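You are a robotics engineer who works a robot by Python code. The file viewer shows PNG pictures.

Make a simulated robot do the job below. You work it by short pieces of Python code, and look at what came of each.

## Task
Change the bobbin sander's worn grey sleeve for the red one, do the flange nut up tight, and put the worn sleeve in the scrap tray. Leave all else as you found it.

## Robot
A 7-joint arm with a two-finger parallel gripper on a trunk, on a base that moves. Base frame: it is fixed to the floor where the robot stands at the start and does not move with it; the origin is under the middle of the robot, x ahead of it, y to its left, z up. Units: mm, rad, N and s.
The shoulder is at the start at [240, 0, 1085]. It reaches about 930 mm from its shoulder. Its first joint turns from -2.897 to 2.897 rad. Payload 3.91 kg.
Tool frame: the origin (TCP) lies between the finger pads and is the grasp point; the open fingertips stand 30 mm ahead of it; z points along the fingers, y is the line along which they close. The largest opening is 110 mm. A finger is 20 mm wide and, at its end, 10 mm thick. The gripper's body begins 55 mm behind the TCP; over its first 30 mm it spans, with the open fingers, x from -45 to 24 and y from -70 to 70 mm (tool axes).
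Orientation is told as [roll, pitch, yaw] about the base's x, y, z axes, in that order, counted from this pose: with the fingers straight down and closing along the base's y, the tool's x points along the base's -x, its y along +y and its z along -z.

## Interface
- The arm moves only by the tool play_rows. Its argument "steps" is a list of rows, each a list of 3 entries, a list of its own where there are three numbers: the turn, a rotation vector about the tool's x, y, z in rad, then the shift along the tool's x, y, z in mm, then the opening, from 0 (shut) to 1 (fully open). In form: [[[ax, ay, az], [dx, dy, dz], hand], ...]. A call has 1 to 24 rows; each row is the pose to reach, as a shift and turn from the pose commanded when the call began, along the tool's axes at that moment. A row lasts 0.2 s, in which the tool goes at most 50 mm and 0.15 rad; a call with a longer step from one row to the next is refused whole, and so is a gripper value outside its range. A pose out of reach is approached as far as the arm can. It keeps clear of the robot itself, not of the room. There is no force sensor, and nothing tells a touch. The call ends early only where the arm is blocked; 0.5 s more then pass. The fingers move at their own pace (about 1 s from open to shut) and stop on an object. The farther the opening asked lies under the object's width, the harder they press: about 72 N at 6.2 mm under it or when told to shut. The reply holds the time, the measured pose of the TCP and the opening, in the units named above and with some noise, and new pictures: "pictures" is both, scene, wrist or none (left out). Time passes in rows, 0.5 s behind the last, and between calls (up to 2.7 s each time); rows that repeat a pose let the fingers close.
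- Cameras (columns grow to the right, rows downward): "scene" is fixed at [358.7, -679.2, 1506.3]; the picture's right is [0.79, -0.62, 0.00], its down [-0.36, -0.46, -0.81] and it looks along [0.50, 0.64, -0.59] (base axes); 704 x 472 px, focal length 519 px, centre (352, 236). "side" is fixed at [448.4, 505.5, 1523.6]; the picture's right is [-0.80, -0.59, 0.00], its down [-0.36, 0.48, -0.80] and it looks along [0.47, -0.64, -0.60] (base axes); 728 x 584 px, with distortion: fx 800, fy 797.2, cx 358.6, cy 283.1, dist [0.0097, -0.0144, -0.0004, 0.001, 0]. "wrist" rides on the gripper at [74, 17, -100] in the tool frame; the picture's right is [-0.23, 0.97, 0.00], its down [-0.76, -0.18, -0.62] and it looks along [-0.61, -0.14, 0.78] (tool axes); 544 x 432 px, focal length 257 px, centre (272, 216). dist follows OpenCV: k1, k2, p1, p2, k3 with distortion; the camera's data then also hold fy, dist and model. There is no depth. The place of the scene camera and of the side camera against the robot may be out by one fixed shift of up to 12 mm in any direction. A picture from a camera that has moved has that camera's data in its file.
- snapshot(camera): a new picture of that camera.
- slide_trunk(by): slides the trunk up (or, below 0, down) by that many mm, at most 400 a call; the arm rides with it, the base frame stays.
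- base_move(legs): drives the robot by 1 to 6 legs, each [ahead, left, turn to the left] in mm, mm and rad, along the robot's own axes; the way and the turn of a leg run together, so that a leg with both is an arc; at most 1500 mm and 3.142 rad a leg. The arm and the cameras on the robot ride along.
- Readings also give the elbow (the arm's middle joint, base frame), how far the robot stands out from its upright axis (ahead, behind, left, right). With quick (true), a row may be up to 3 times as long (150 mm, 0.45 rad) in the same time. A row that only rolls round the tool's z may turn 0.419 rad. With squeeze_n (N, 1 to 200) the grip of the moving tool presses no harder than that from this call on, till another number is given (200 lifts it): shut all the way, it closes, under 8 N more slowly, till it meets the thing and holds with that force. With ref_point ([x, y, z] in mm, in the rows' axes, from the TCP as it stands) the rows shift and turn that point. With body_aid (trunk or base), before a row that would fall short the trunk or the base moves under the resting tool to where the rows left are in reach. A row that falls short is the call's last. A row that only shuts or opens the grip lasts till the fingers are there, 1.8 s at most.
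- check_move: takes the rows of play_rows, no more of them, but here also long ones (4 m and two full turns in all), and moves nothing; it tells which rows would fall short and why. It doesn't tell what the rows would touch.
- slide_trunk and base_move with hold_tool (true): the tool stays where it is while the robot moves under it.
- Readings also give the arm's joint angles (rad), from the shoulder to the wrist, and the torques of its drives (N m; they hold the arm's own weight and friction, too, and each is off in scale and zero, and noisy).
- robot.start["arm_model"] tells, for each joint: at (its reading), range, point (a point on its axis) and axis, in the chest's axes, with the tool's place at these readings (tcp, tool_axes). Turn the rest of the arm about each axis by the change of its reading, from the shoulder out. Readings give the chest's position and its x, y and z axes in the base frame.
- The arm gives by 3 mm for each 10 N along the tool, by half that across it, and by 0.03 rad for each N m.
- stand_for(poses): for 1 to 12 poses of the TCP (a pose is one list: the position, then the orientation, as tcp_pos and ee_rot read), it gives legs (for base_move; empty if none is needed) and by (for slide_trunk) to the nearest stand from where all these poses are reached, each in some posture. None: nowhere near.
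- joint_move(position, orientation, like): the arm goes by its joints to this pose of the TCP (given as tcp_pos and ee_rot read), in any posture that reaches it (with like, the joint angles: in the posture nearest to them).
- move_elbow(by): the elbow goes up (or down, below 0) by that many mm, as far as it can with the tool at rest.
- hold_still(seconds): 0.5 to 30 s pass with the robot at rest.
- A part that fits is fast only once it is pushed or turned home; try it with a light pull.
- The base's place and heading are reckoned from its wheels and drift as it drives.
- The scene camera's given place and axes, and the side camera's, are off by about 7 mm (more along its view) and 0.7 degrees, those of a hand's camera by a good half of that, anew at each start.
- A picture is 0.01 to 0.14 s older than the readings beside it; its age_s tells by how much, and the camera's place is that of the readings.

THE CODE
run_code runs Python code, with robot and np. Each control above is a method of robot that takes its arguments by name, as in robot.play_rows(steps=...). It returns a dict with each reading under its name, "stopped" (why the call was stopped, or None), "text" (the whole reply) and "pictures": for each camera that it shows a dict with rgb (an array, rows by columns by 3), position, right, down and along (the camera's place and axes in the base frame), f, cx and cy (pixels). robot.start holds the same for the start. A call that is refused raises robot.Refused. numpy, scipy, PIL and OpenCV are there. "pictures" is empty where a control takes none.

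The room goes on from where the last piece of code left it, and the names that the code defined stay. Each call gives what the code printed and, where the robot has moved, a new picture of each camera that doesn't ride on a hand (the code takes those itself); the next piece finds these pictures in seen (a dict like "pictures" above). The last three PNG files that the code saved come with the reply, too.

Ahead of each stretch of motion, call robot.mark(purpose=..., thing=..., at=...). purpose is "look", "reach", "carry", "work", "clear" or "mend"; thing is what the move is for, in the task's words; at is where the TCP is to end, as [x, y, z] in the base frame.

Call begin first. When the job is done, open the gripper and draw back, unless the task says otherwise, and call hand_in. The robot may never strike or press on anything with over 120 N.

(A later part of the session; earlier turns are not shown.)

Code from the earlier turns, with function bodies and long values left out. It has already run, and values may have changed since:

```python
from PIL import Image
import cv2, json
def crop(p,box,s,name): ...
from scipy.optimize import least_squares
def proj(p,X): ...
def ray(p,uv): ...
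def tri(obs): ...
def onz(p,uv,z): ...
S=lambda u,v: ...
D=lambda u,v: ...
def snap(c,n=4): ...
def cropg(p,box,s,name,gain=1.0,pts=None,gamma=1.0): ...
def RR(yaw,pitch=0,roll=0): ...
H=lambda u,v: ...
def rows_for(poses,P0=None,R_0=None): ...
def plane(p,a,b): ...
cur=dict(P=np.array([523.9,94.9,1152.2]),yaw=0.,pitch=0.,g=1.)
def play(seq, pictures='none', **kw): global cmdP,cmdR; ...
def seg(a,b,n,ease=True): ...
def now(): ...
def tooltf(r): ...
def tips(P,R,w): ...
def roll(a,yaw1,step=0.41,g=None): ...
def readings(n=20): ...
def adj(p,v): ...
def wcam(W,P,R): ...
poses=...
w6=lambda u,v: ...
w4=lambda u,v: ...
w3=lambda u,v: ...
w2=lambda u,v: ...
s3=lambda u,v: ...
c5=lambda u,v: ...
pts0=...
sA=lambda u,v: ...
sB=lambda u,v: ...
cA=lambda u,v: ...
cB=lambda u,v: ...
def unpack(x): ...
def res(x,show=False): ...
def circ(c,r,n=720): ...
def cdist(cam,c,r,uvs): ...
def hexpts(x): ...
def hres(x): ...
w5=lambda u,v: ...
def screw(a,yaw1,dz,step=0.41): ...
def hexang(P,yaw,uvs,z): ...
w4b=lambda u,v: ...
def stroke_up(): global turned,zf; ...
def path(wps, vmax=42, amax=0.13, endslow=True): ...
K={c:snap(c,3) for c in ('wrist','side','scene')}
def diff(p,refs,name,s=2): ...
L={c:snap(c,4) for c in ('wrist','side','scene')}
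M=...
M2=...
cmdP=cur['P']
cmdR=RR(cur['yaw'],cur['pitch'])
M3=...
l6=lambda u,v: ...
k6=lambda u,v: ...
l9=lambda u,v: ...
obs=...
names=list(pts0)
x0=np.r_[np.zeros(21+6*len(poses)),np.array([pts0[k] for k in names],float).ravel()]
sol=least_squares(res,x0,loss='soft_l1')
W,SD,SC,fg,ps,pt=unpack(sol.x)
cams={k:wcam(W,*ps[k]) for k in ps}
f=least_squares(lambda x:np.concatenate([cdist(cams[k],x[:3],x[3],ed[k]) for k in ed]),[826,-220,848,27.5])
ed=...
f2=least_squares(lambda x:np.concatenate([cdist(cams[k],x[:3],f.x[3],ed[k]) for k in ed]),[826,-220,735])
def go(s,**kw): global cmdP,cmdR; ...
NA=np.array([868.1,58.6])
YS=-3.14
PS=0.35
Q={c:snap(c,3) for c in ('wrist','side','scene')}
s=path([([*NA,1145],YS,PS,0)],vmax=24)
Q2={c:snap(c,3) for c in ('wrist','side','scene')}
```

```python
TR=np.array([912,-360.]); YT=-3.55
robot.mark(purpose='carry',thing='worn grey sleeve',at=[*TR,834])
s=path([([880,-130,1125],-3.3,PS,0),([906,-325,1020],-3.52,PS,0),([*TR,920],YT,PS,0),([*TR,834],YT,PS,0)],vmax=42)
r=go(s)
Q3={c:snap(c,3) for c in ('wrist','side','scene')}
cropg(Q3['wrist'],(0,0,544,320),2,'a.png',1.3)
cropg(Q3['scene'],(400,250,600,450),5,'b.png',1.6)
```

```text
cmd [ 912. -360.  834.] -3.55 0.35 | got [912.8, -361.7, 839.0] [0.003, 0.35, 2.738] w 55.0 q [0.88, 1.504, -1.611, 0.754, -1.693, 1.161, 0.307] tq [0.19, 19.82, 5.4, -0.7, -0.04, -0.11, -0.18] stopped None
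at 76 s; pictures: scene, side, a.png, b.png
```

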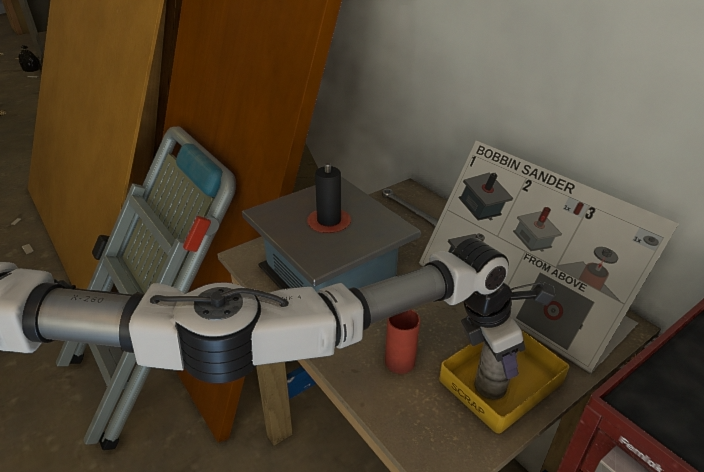

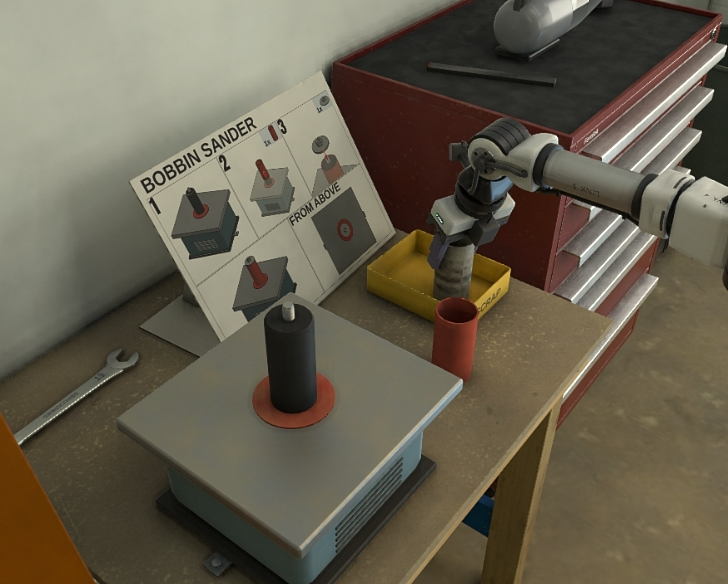

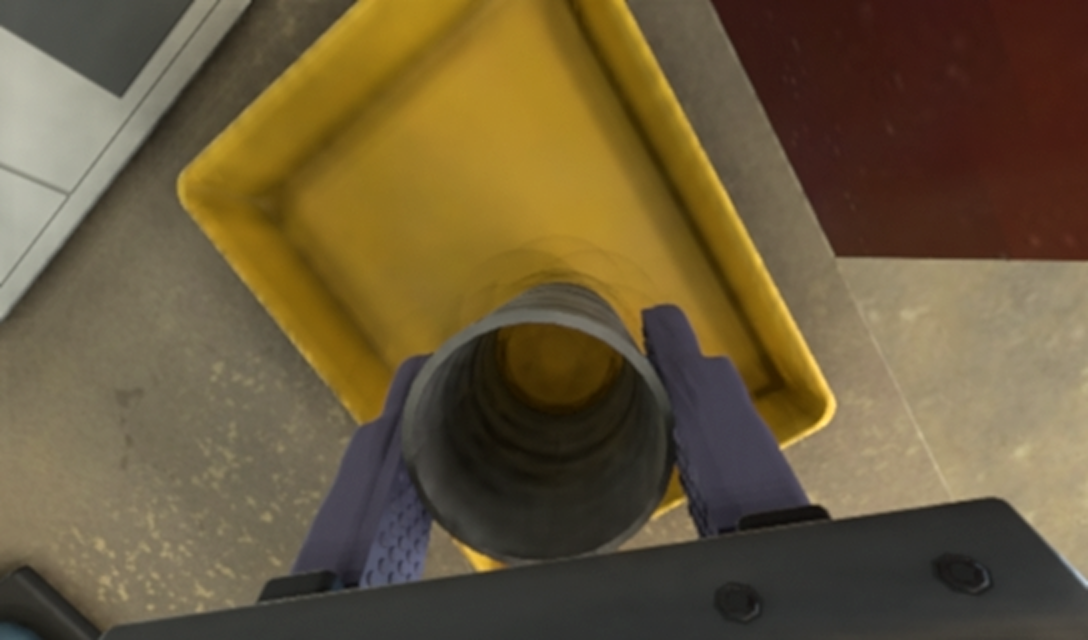

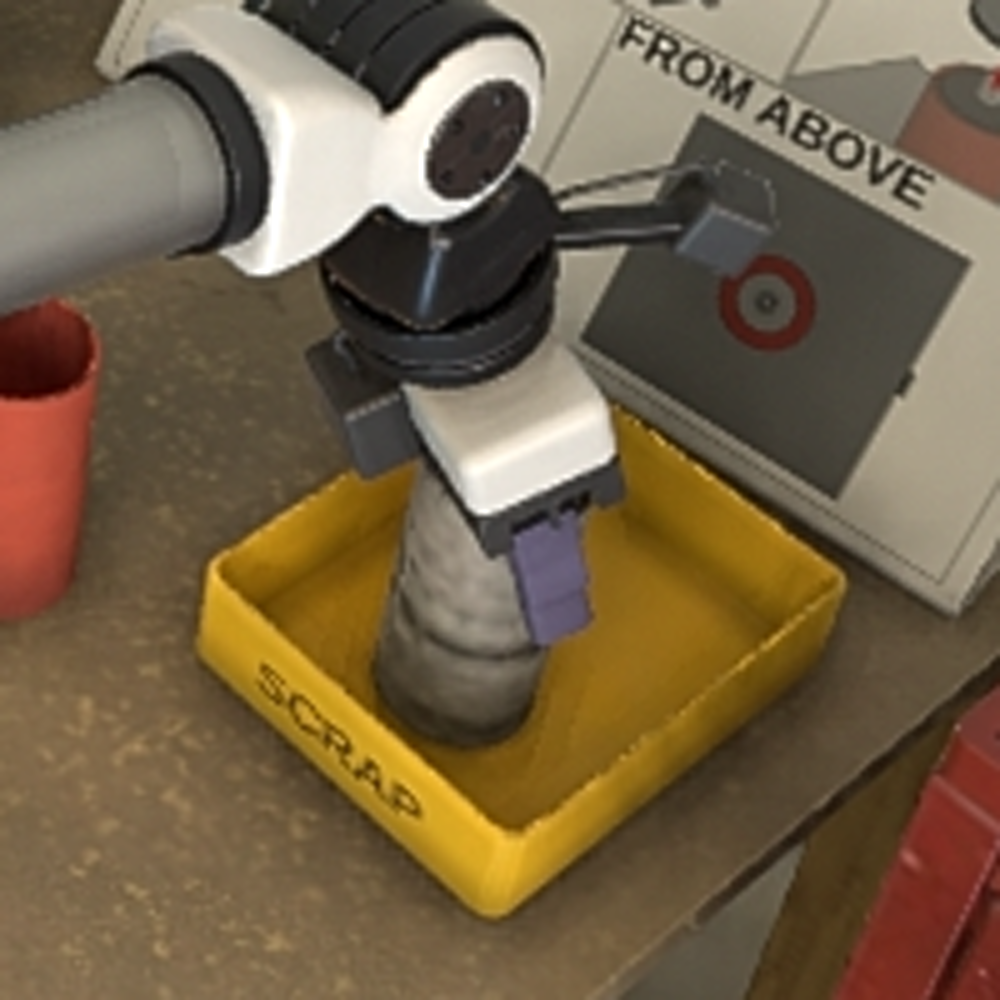

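```python
robot.mark(purpose='clear',thing='worn grey sleeve',at=[*TR,910])
s=[(np.array([*TR,837]),YT,PS,0.72)]*1
s+=[(np.array([*TR,837]),YT,PS,0.72),(np.array([*TR,850]),YT,PS,0.72),(np.array([*TR,880]),YT,PS,0.72),(np.array([*TR,910]),YT,PS,0.72)]
s=[(cur['P'],YT,PS,0.72)]+s[1:]
RD=np.array([826.8,-219.9])
sv=dict(cur); cur.update(P=s[-1][0],g=0.72)
s2=path([([895,-335,935],-3.48,PS,0.72),([836,-235,930],-3.19,PS,0.72),([*RD,895],YS,PS,0.72)],vmax=42)
cur.update(sv)
r=go(s)
robot.mark(purpose='reach',thing='red sleeve',at=[*RD,832.5])
r=go(s2)
Q4={c:snap(c,3) for c in ('wrist','side','scene')}
cam=wcam(W,np.array([*RD,895.])+[0,-1,0.3],RR(YS,PS))
cropg(Q4['wrist'],(150,60,400,290),4,'a.png',1.3,proj(cam,circ([826.9,-220.8,847.8],27.8,40)))
```

```text
cmd [ 912. -360.  910.] -3.55 0.35 | got [913.5, -361.0, 912.1] [0.001, 0.349, 2.736] w 78.8 q [0.888, 1.606, -1.573, 0.775, -1.651, 1.258, 0.307] tq [-0.32, 23.82, 6.98, -0.41, -0.1, -0.42, -0.1] stopped None
cmd [ 826.8 -219.9  895. ] -3.14 0.35 | got [828.4, -219.8, 895.6] [0.004, 0.352, -3.139] w 78.8 q [1.182, 1.574, -1.559, 1.557, -1.703, 1.258, 0.394] tq [-0.26, 19.07, 10.42, -0.04, -0.09, -0.28, 0.01] stopped None
at 80 s; pictures: scene, side, a.png
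```

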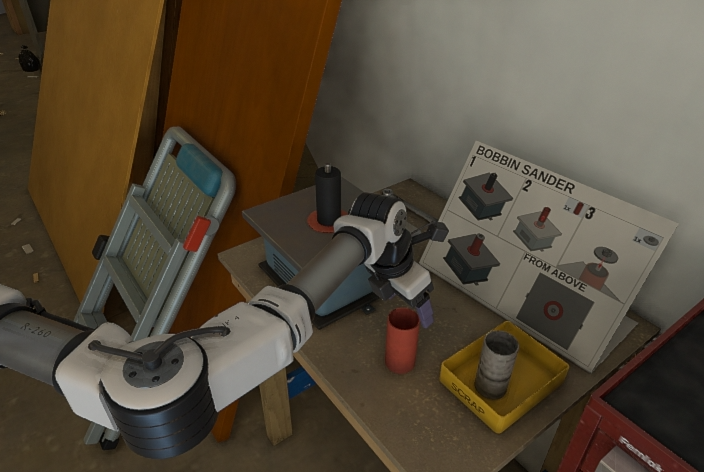

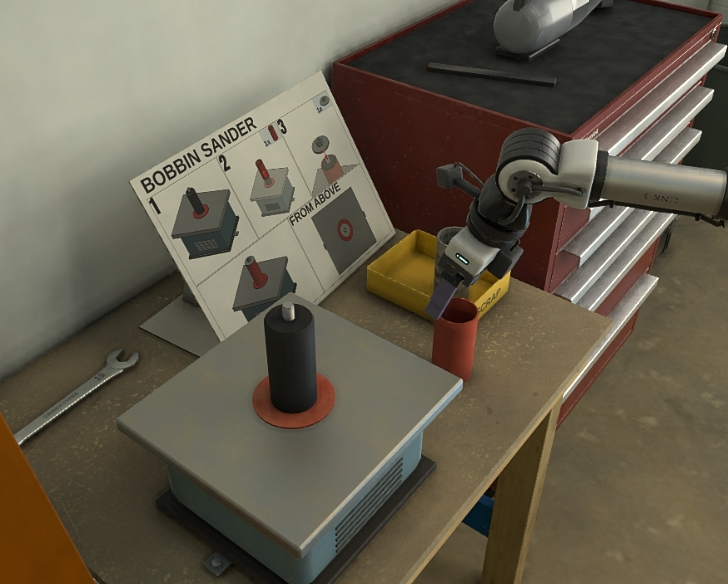

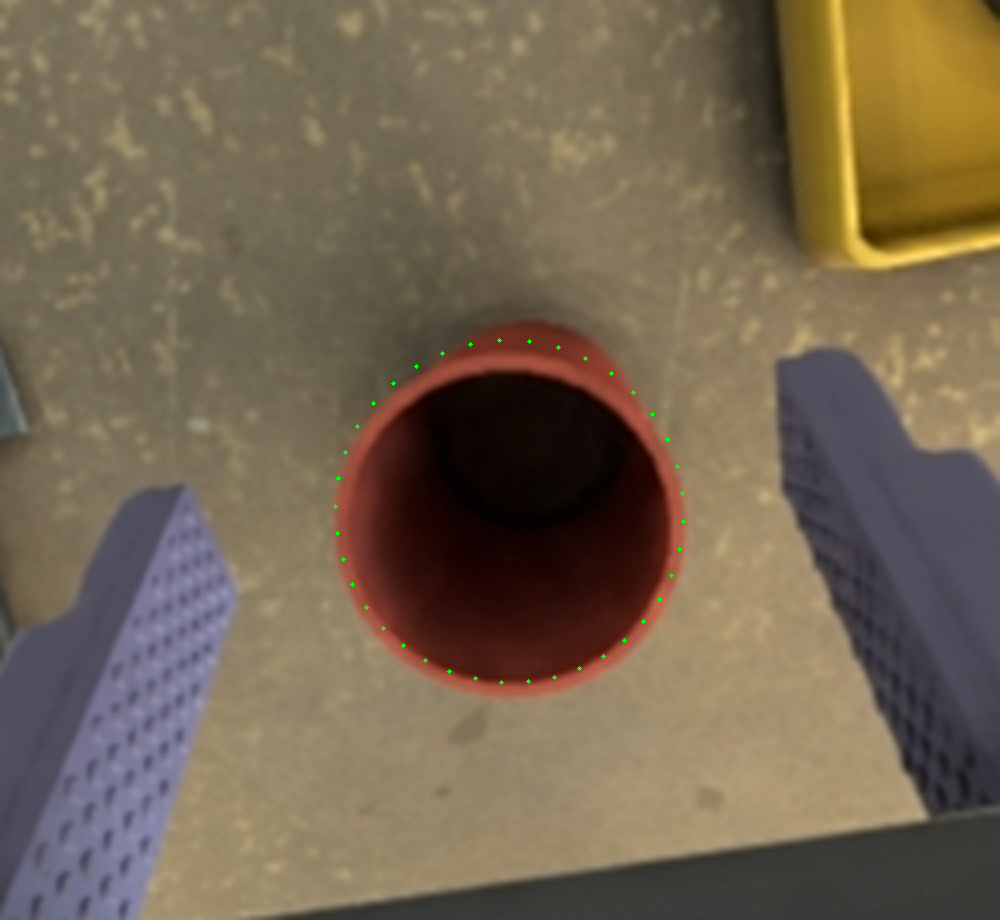

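```python
RD=np.array([824.9,-219.9])
robot.mark(purpose='reach',thing='red sleeve',at=[*RD,831.5])
s=path([([*RD,865],YS,PS,0.7),([*RD,831.5],YS,PS,0.66)],vmax=30)
s+=[(s[-1][0],YS,PS,0.62),(s[-1][0],YS,PS,0.0)]
r=go(s,squeeze_n=30)
Q5={c:snap(c,3) for c in ('wrist',)}
if 53<r['gripper_width']<57:
    robot.mark(purpose='carry',thing='red sleeve',at=[*NA,987])
    s=path([([*RD,900],YS,PS,0),([830,-195,1040],YS,PS,0),([850,-70,1150],YS,PS,0),([866,40,1155],YS,PS,0),([*NA,1135],YS,PS,0)],vmax=42)
    print([np.round(x[0]).tolist() for x in s])
    r=go(s)
Q6={c:snap(c,4) for c in ('wrist','side','scene')}
cropg(Q6['wrist'],(190,110,350,290),6,'a.png',1.3)
cropg(Q2['wrist'],(190,110,350,290),6,'b.png',1.3)
cropg(Q6['side'],(220,170,360,430),4,'c.png',1.4)
```

```text
cmd [ 824.9 -219.9  831.5] -3.14 0.35 | got [826.0, -220.1, 834.2] [0.0, 0.35, -3.136] w 55.0 q [1.182, 1.494, -1.637, 1.55, -1.78, 1.178, 0.401] tq [-0.27, 19.2, 10.46, 0.33, -0.28, -0.42, -0.06] stopped None
[[825.0, -220.0, 850.0], [825.0, -220.0, 884.0], [825.0, -219.0, 925.0], [826.0, -214.0, 966.0], [828.0, -205.0, 1006.0], [830.0, -193.0, 1046.0], [834.0, -171.0, 1081.0], [839.0, -144.0, 1111.0], [844.0, -111.0, 1135.0], [850.0, -73.0, 1150.0], [856.0, -32.0, 1153.0], [861.0, 6.0, 1154.0], [866.0, 36.0, 1155.0], [867.0, 52.0, 1145.0], [868.0, 59.0, 1135.0]]
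cmd [ 868.1   58.6 1135. ] -3.14 0.35 | got [868.3, 58.1, 1136.9] [0.0, 0.35, -3.136] w 55.0 q [0.616, 1.962, -1.4, 1.321, -1.466, 1.566, 0.75] tq [0.45, 18.73, 9.34, -2.09, -0.29, -0.36, -0.09] stopped None
at 86 s; pictures: scene, side, a.png, b.png, c.png
```

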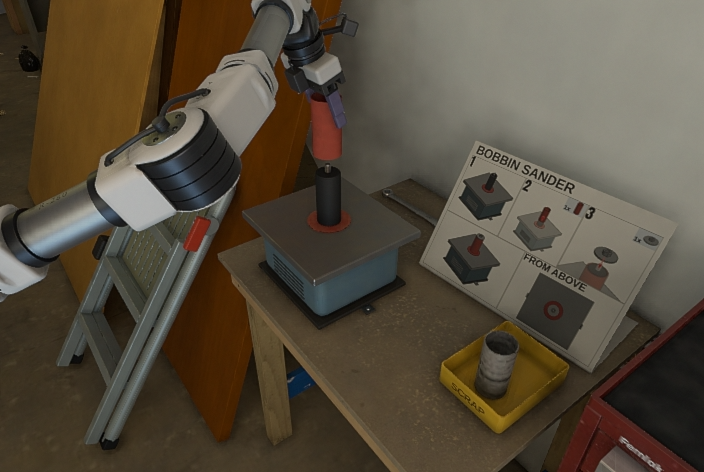

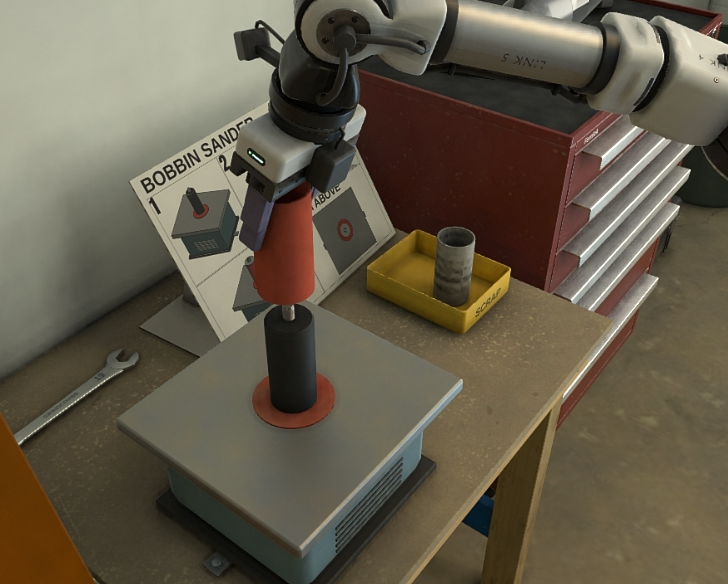

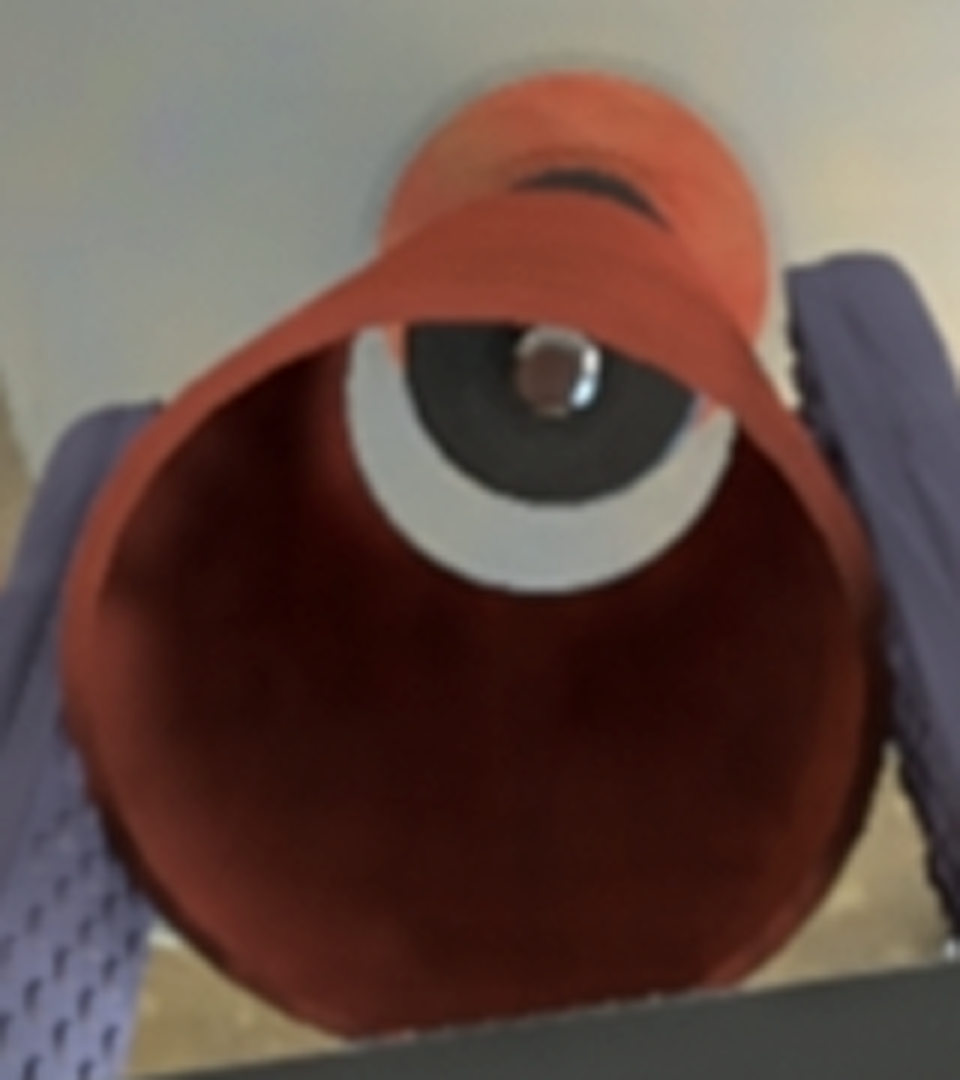

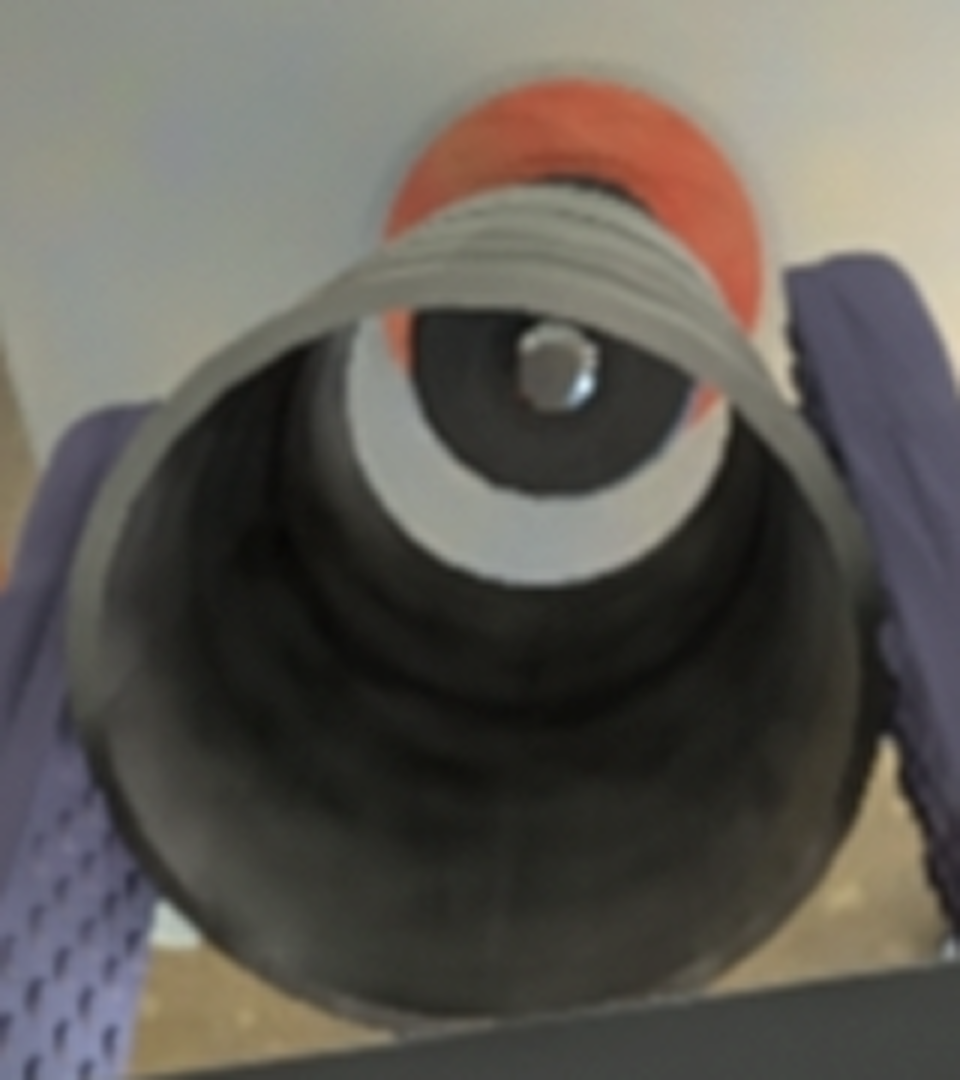

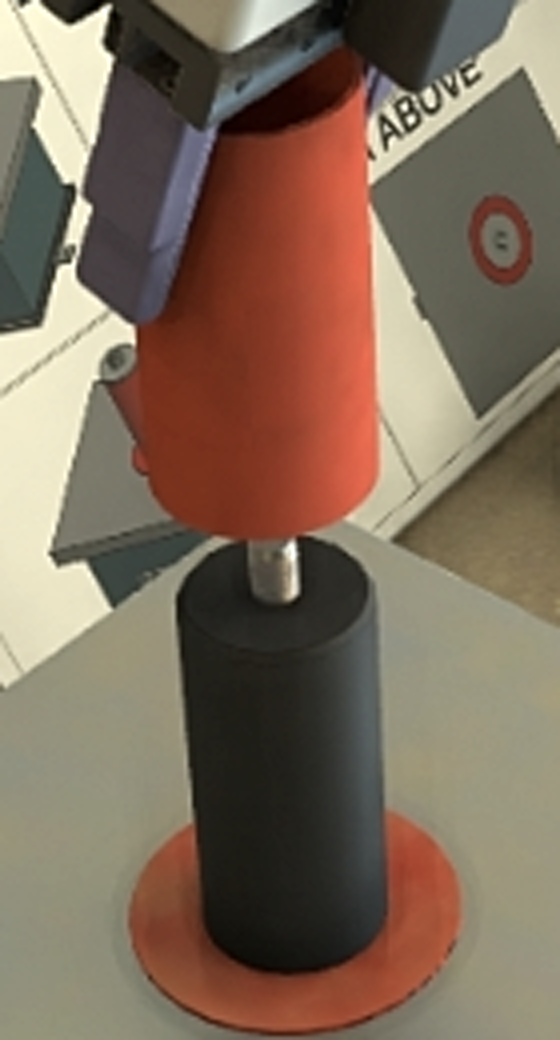

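```python
q6=lambda u,v:(190+u/6,110+v/6)
cam=wcam(W,np.array([868.3,58.0,1135.5]),RR(-3.138,0.35))
fd=least_squares(lambda x:cdist(cam,[x[0],x[1],1001],x[2],[q6(407,350),q6(425,430),q6(480,487),q6(552,506),q6(630,488),q6(685,440),q6(704,395)]),[868,58,25]); print('drum',fd.x,fd.fun.round(1))
print('stud',onz(cam,q6(549,376),1020.5))
fb=least_squares(lambda x:cdist(cam,[x[0],x[1],1039],x[2],[q6(349,400),q6(372,492),q6(440,566),q6(540,594),q6(640,567),q6(708,500),q6(736,425)]),[868,58,25]); print('sleeve bottom',fb.x,fb.fun.round(1))
ft=least_squares(lambda x:cdist(cam,[x[0],x[1],x[2]],25.5,[q6(480,320),q6(340,342),q6(180,450),q6(100,600),q6(640,345),q6(760,440),q6(848,600)]),[868,58,1152]); print('sleeve top',ft.x,ft.fun.round(1))
def silh(cam,c,r):
    q=proj(cam,circ(c,r)); return q[:,0].min(),q[:,0].max()
def edges(p,row,c0,c1,chan):
    a=p['rgb'][row-1:row+2,c0:c1].astype(float).mean(0); v=chan(a); g=np.abs(np.diff(v)); return [(c0+i+1,round(g[i])) for i in np.argsort(-g)[:4]]
for nm,cm in (('side',SD),('scene',SC)):
    print(nm,'pred sleeve bottom',np.round(silh(cm,[868.1,58.2,1042],27.8),1),proj(cm,[868.1,58.2,1042]).round(1),'pred drum',np.round(silh(cm,[868.1,58.2,995],25),1),proj(cm,[868.1,58.2,995]).round(1))
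cropg(Q6['side'],(245,250,330,350),10,'a.png',1.5,np.r_[proj(SD,circ([868.1,58.2,1039],27.8,40)),proj(SD,circ([868.1,58.2,1000],25,40))])
cropg(Q6['scene'],(300,125,355,195),14,'b.png',2,np.r_[proj(SC,circ([868.1,58.2,1039],27.8,40)),proj(SC,circ([868.1,58.2,1000],25,40))])
```

```text
drum [867.62785535  57.22523944  24.2298217 ] [-0.1  0.1  0.2 -0.2 -0.1  0.2 -0. ]
stud [ 868.32374109   57.62558535 1020.5       ]
sleeve bottom [866.99277183  58.34842947  26.50229069] [-0.1 -0.   0.2  0.  -0.1 -0.2  0.2]
sleeve top [ 868.18018737   57.69251711 1152.87448297] [-0.4 -0.6 -0.5  0.7  1.5 -0.1 -0.5]
side pred sleeve bottom [258.1 315.6] [[286.9 287.3]] pred drum [264.4 314.2] [[289.3 324. ]]
scene pred sleeve bottom [313.  342.1] [[327.6 154.1]] pred drum [315.4 340.9] [[328.1 175.6]]
at 86 s; pictures: a.png, b.png
```

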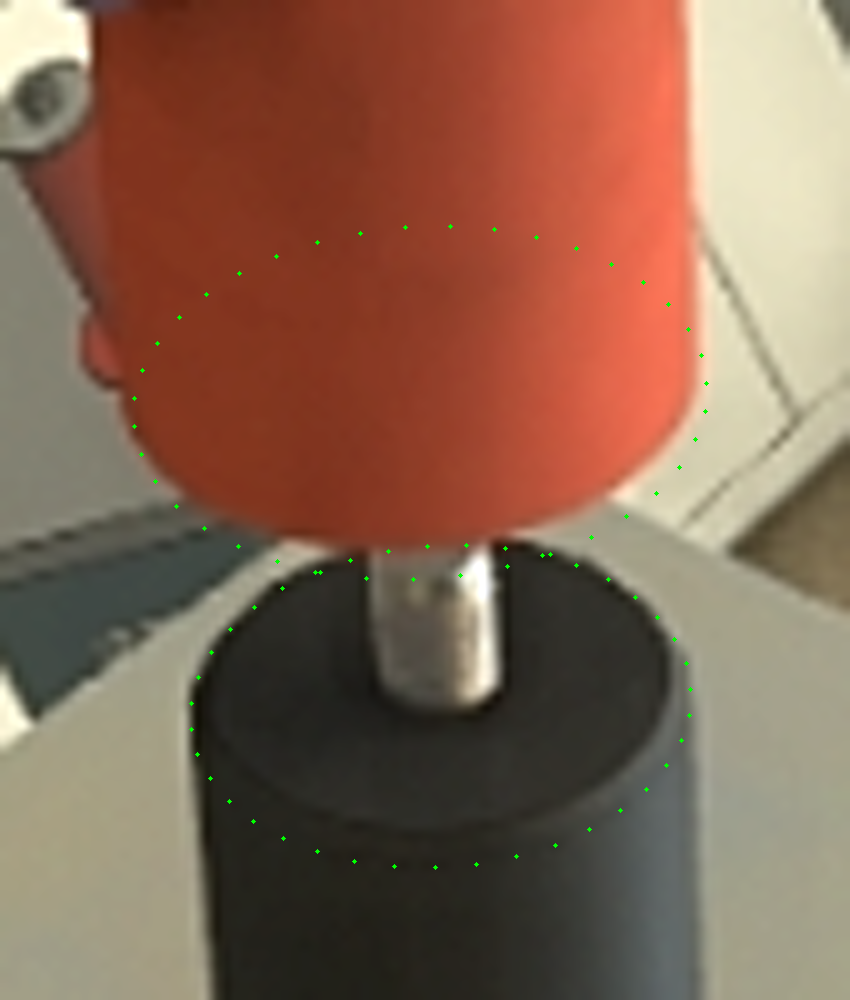

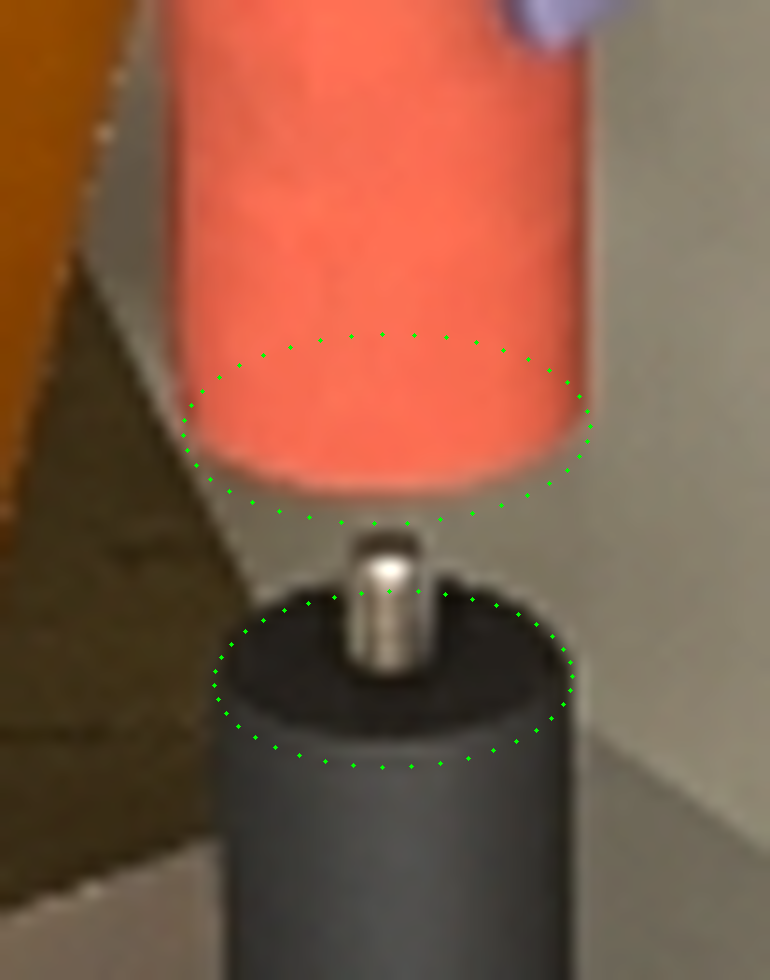

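```python
NB=np.array([868.3,57.7])
robot.mark(purpose='carry',thing='red sleeve',at=[*NB,982])
s=[(np.array([*NB,z]),YS,PS,0) for z in (1124,1112,1103,1096,1090,1084,1078)]
r=go(s)
Q7={c:snap(c,2) for c in ('wrist','side')}
cropg(Q7['wrist'],(190,110,350,290),5,'a.png',1.3)
cropg(Q7['side'],(220,200,360,430),4,'c.png',1.4)
```

```text
cmd [ 868.3   57.7 1078. ] -3.14 0.35 | got [869.0, 57.9, 1079.2] [0.0, 0.347, -3.138] w 55.0 q [0.649, 1.894, -1.452, 1.421, -1.517, 1.489, 0.803] tq [-0.25, 19.05, 9.7, -1.68, -0.57, -0.5, 0.05] stopped None
at 88 s; pictures: scene, side, a.png, c.png
```

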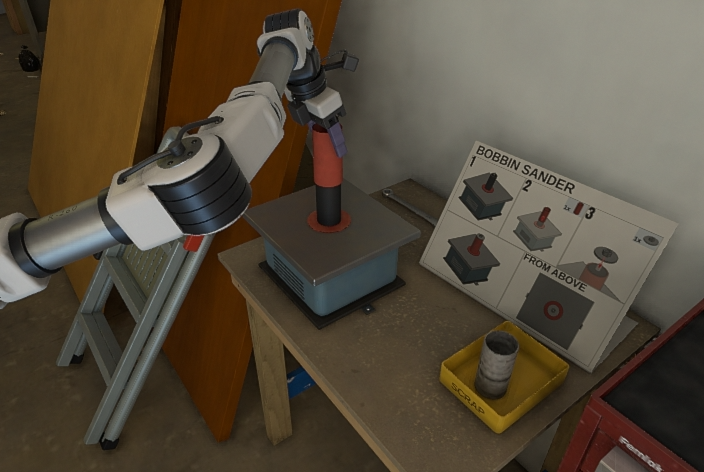

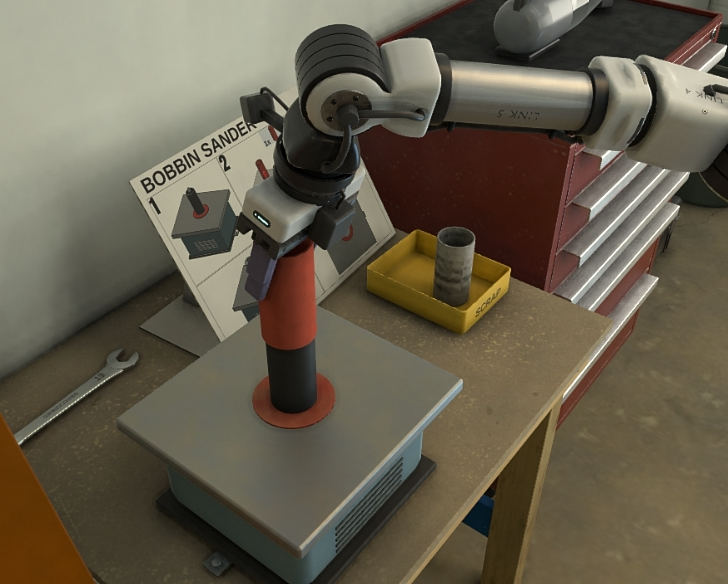

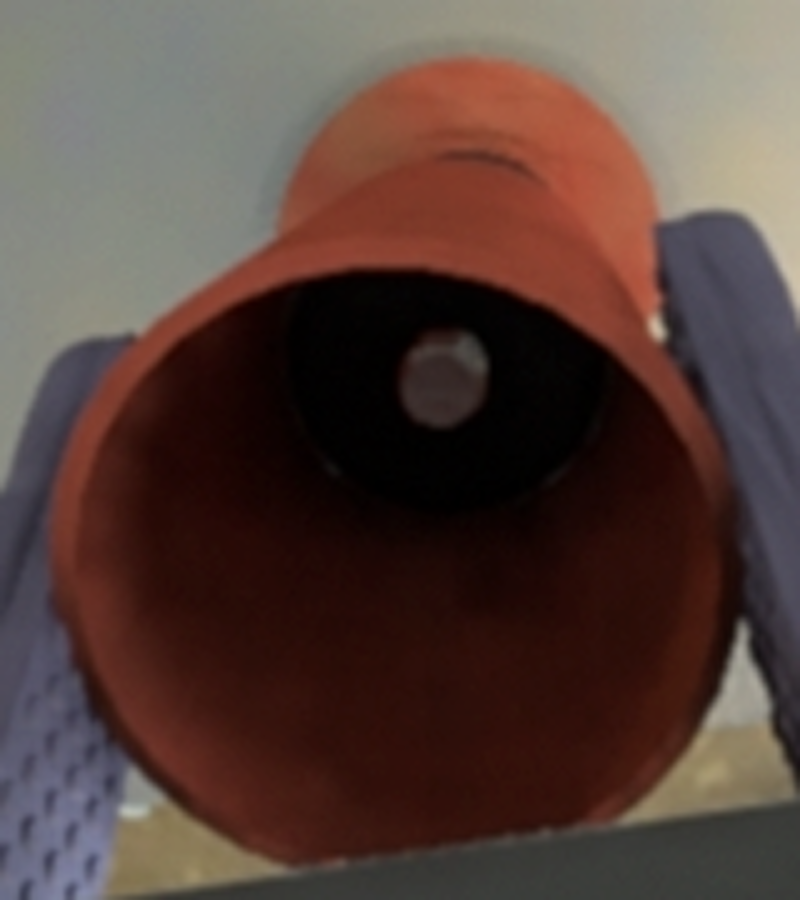

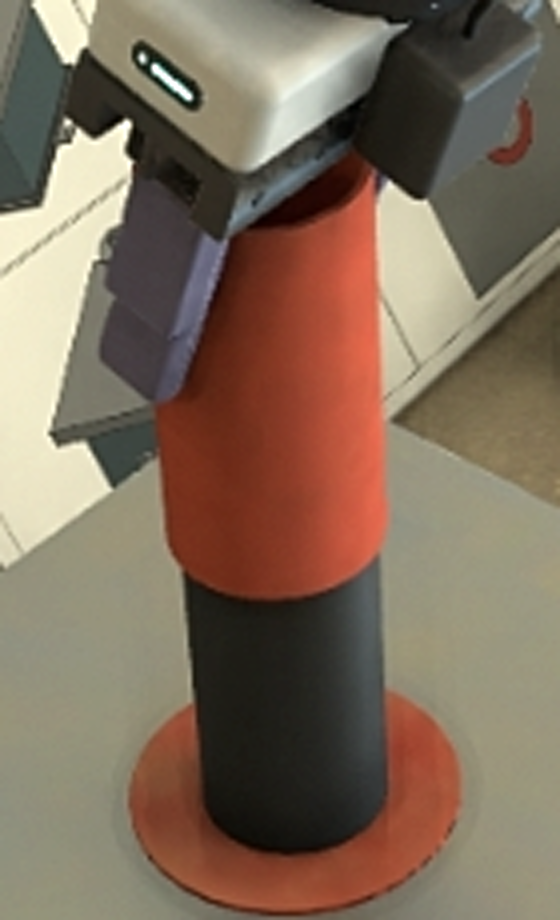

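```python
robot.mark(purpose='work',thing='red sleeve',at=[*NB,981])
s=[(np.array([*NB,z]),YS,PS,0) for z in (1064,1045,1026,1009,997,989,984,981)]
r=go(s)
Q8={c:snap(c,2) for c in ('wrist','side')}
cropg(Q8['wrist'],(190,110,350,290),5,'a.png',1.3)
cropg(Q8['side'],(230,230,360,430),5,'c.png',1.4)
```

```text
cmd [868.3  57.7 981. ] -3.14 0.35 | got [868.7, 55.8, 985.1] [0.001, 0.35, -3.138] w 55.0 q [0.675, 1.782, -1.559, 1.527, -1.627, 1.363, 0.876] tq [0.64, 15.43, 6.51, -1.39, -0.48, -0.17, -0.03] stopped None
at 90 s; pictures: scene, side, a.png, c.png
```

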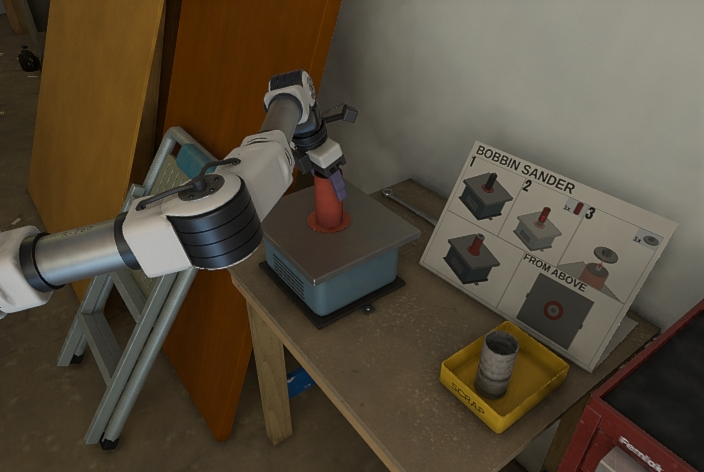

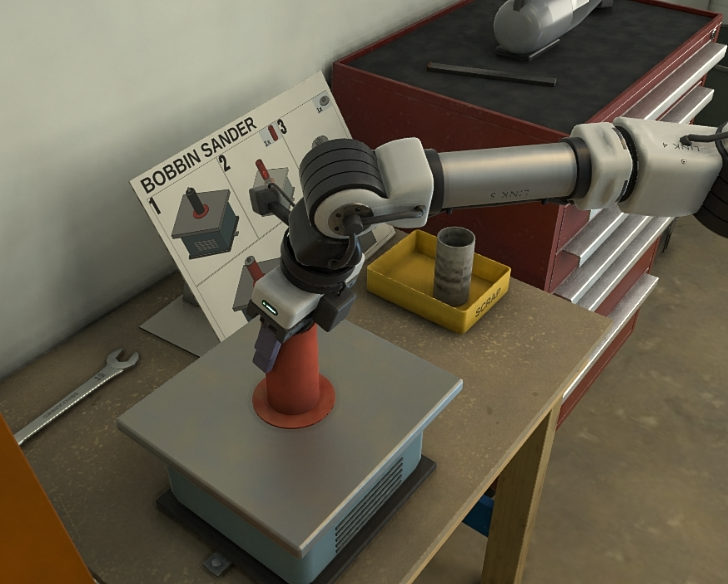

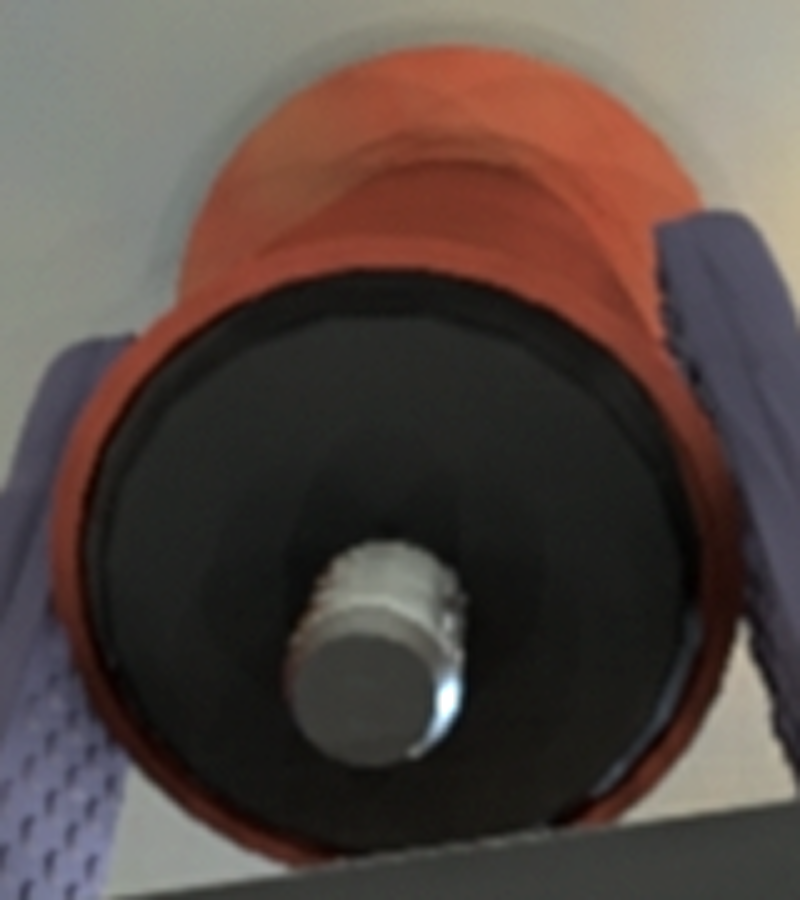

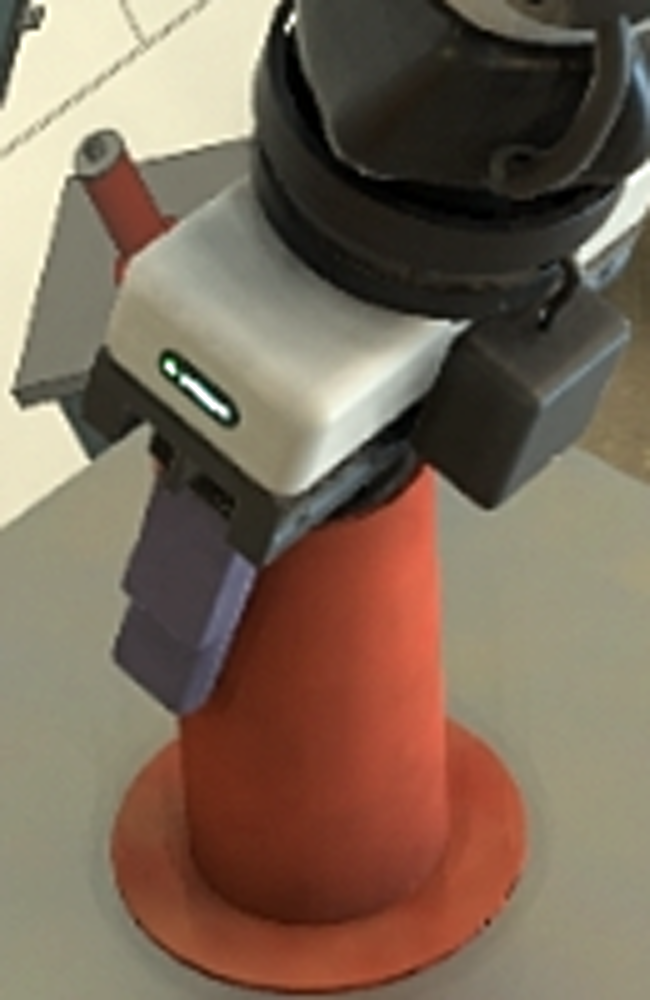

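```python
# floor mosaic with rough occluders
xs=np.arange(-1500,1600,4.); ys=np.arange(-1800,1800,4.)
GX,GY=np.meshgrid(xs[::-1],ys[::-1],indexing='ij'); GP=np.stack([GX.ravel(),GY.ravel(),0*GX.ravel()],1)
def hitbox(C,P,lo,hi):
    d=P-C; d=np.where(np.abs(d)<1e-9,1e-9,d); t0=(np.array(lo)-C)/d; t1=(np.array(hi)-C)/d
    tn=np.minimum(t0,t1).max(1); tf=np.maximum(t0,t1).min(1); return (tn<tf)&(tf>0)&(tn<1)
def occl(C,P):
    o=hitbox(C,P,[685,-455,690],[1310,282,737])|hitbox(C,P,[740,-83,737],[998,197,887])|hitbox(C,P,[825,-1400,60],[1400,-545,970])
    n=np.array([1,0,-0.37]); t=(627-C@n)/((P-C)@n); X=C+(P-C)*t[:,None]
    o|=(t>0)&(t<1)&(X[:,1]>295)&(X[:,1]<2400)&(X[:,2]<2000)
    return o
def wmask(w):
    m=np.ones((432,544),np.uint8); cv2.fillPoly(m,[np.array([[0,400],[55,310],[505,245],[544,290],[544,432],[0,432]])],0)
    for sg in(-1,1):
        X=np.array([[x,sg*(w/2+t),z] for x in(-12,12) for t in(-1,16) for z in(31,-50)])
        cv2.fillConvexPoly(m,cv2.convexHull(proj(W,X).astype(np.int32)),0)
    return m
views=[(M['wrist'],wcam(W,np.array([530,-70,930.]),RR(-0.15,0.2)),wmask(109)),(M2['wrist'],wcam(W,np.array([560,-70,940.]),RR(-3.0)),wmask(109)),
(M3['wrist'],cams['M3'],wmask(82)),(L['wrist'],cams['L'],wmask(109)),(K['wrist'],cams['K'],wmask(0)),
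(Q3['wrist'],wcam(W,np.array([912,-361,838.]),RR(YT,PS)),wmask(55)),(Q4['wrist'],wcam(W,np.array([827,-220,895.]),RR(YS,PS)),wmask(79)),(Q2['wrist'],wcam(W,np.array([868,58,1145.]),RR(YS,PS)),wmask(55)),
(Q8['side'],SD,None),(L['scene'],SC,None)]
def mosaic(views):
    out=np.zeros((len(GP),3),np.uint8); best=np.zeros(len(GP))
    for p,cam,m in views:
        h,w=p['rgb'].shape[:2]; uv=proj(cam,GP); dep=(GP-cam['position'])@cam['along']
        ok=(dep>50)&(uv[:,0]>0)&(uv[:,0]<w-1)&(uv[:,1]>0)&(uv[:,1]<h-1)
        ok&=~occl(cam['position'],GP)
        i=np.where(ok)[0]; u=uv[i,0].astype(int); v=uv[i,1].astype(int)
        if m is not None: k=m[v,u]>0; i,u,v=i[k],u[k],v[k]
        q=cam['f']/np.linalg.norm(GP[i]-cam['position'],axis=1); k=q>best[i]
        out[i[k]]=p['rgb'][v[k],u[k]]; best[i[k]]=q[k]
    im=np.clip(out.reshape(GX.shape+(3,))*1.5,0,255).astype(np.uint8).copy()
    for x in range(-1500,1600,500): cv2.putText(im,f'x{x}',(2,int((xs[-1]-x)/4)),0,0.4,(0,255,0))
    for y in range(-1500,1800,500): cv2.putText(im,f'y{y}',(int((ys[-1]-y)/4),12),0,0.4,(0,255,0))
    return im
Image.fromarray(mosaic(views)).resize((1350,1162)).save('a.png')
cropg(Q2['wrist'],(0,0,544,320),2,'b.png',1.3); cropg(Q4['wrist'],(0,0,544,320),2,'c.png',1.3)
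```

```text
at 90 s; pictures: a.png, b.png, c.png
```

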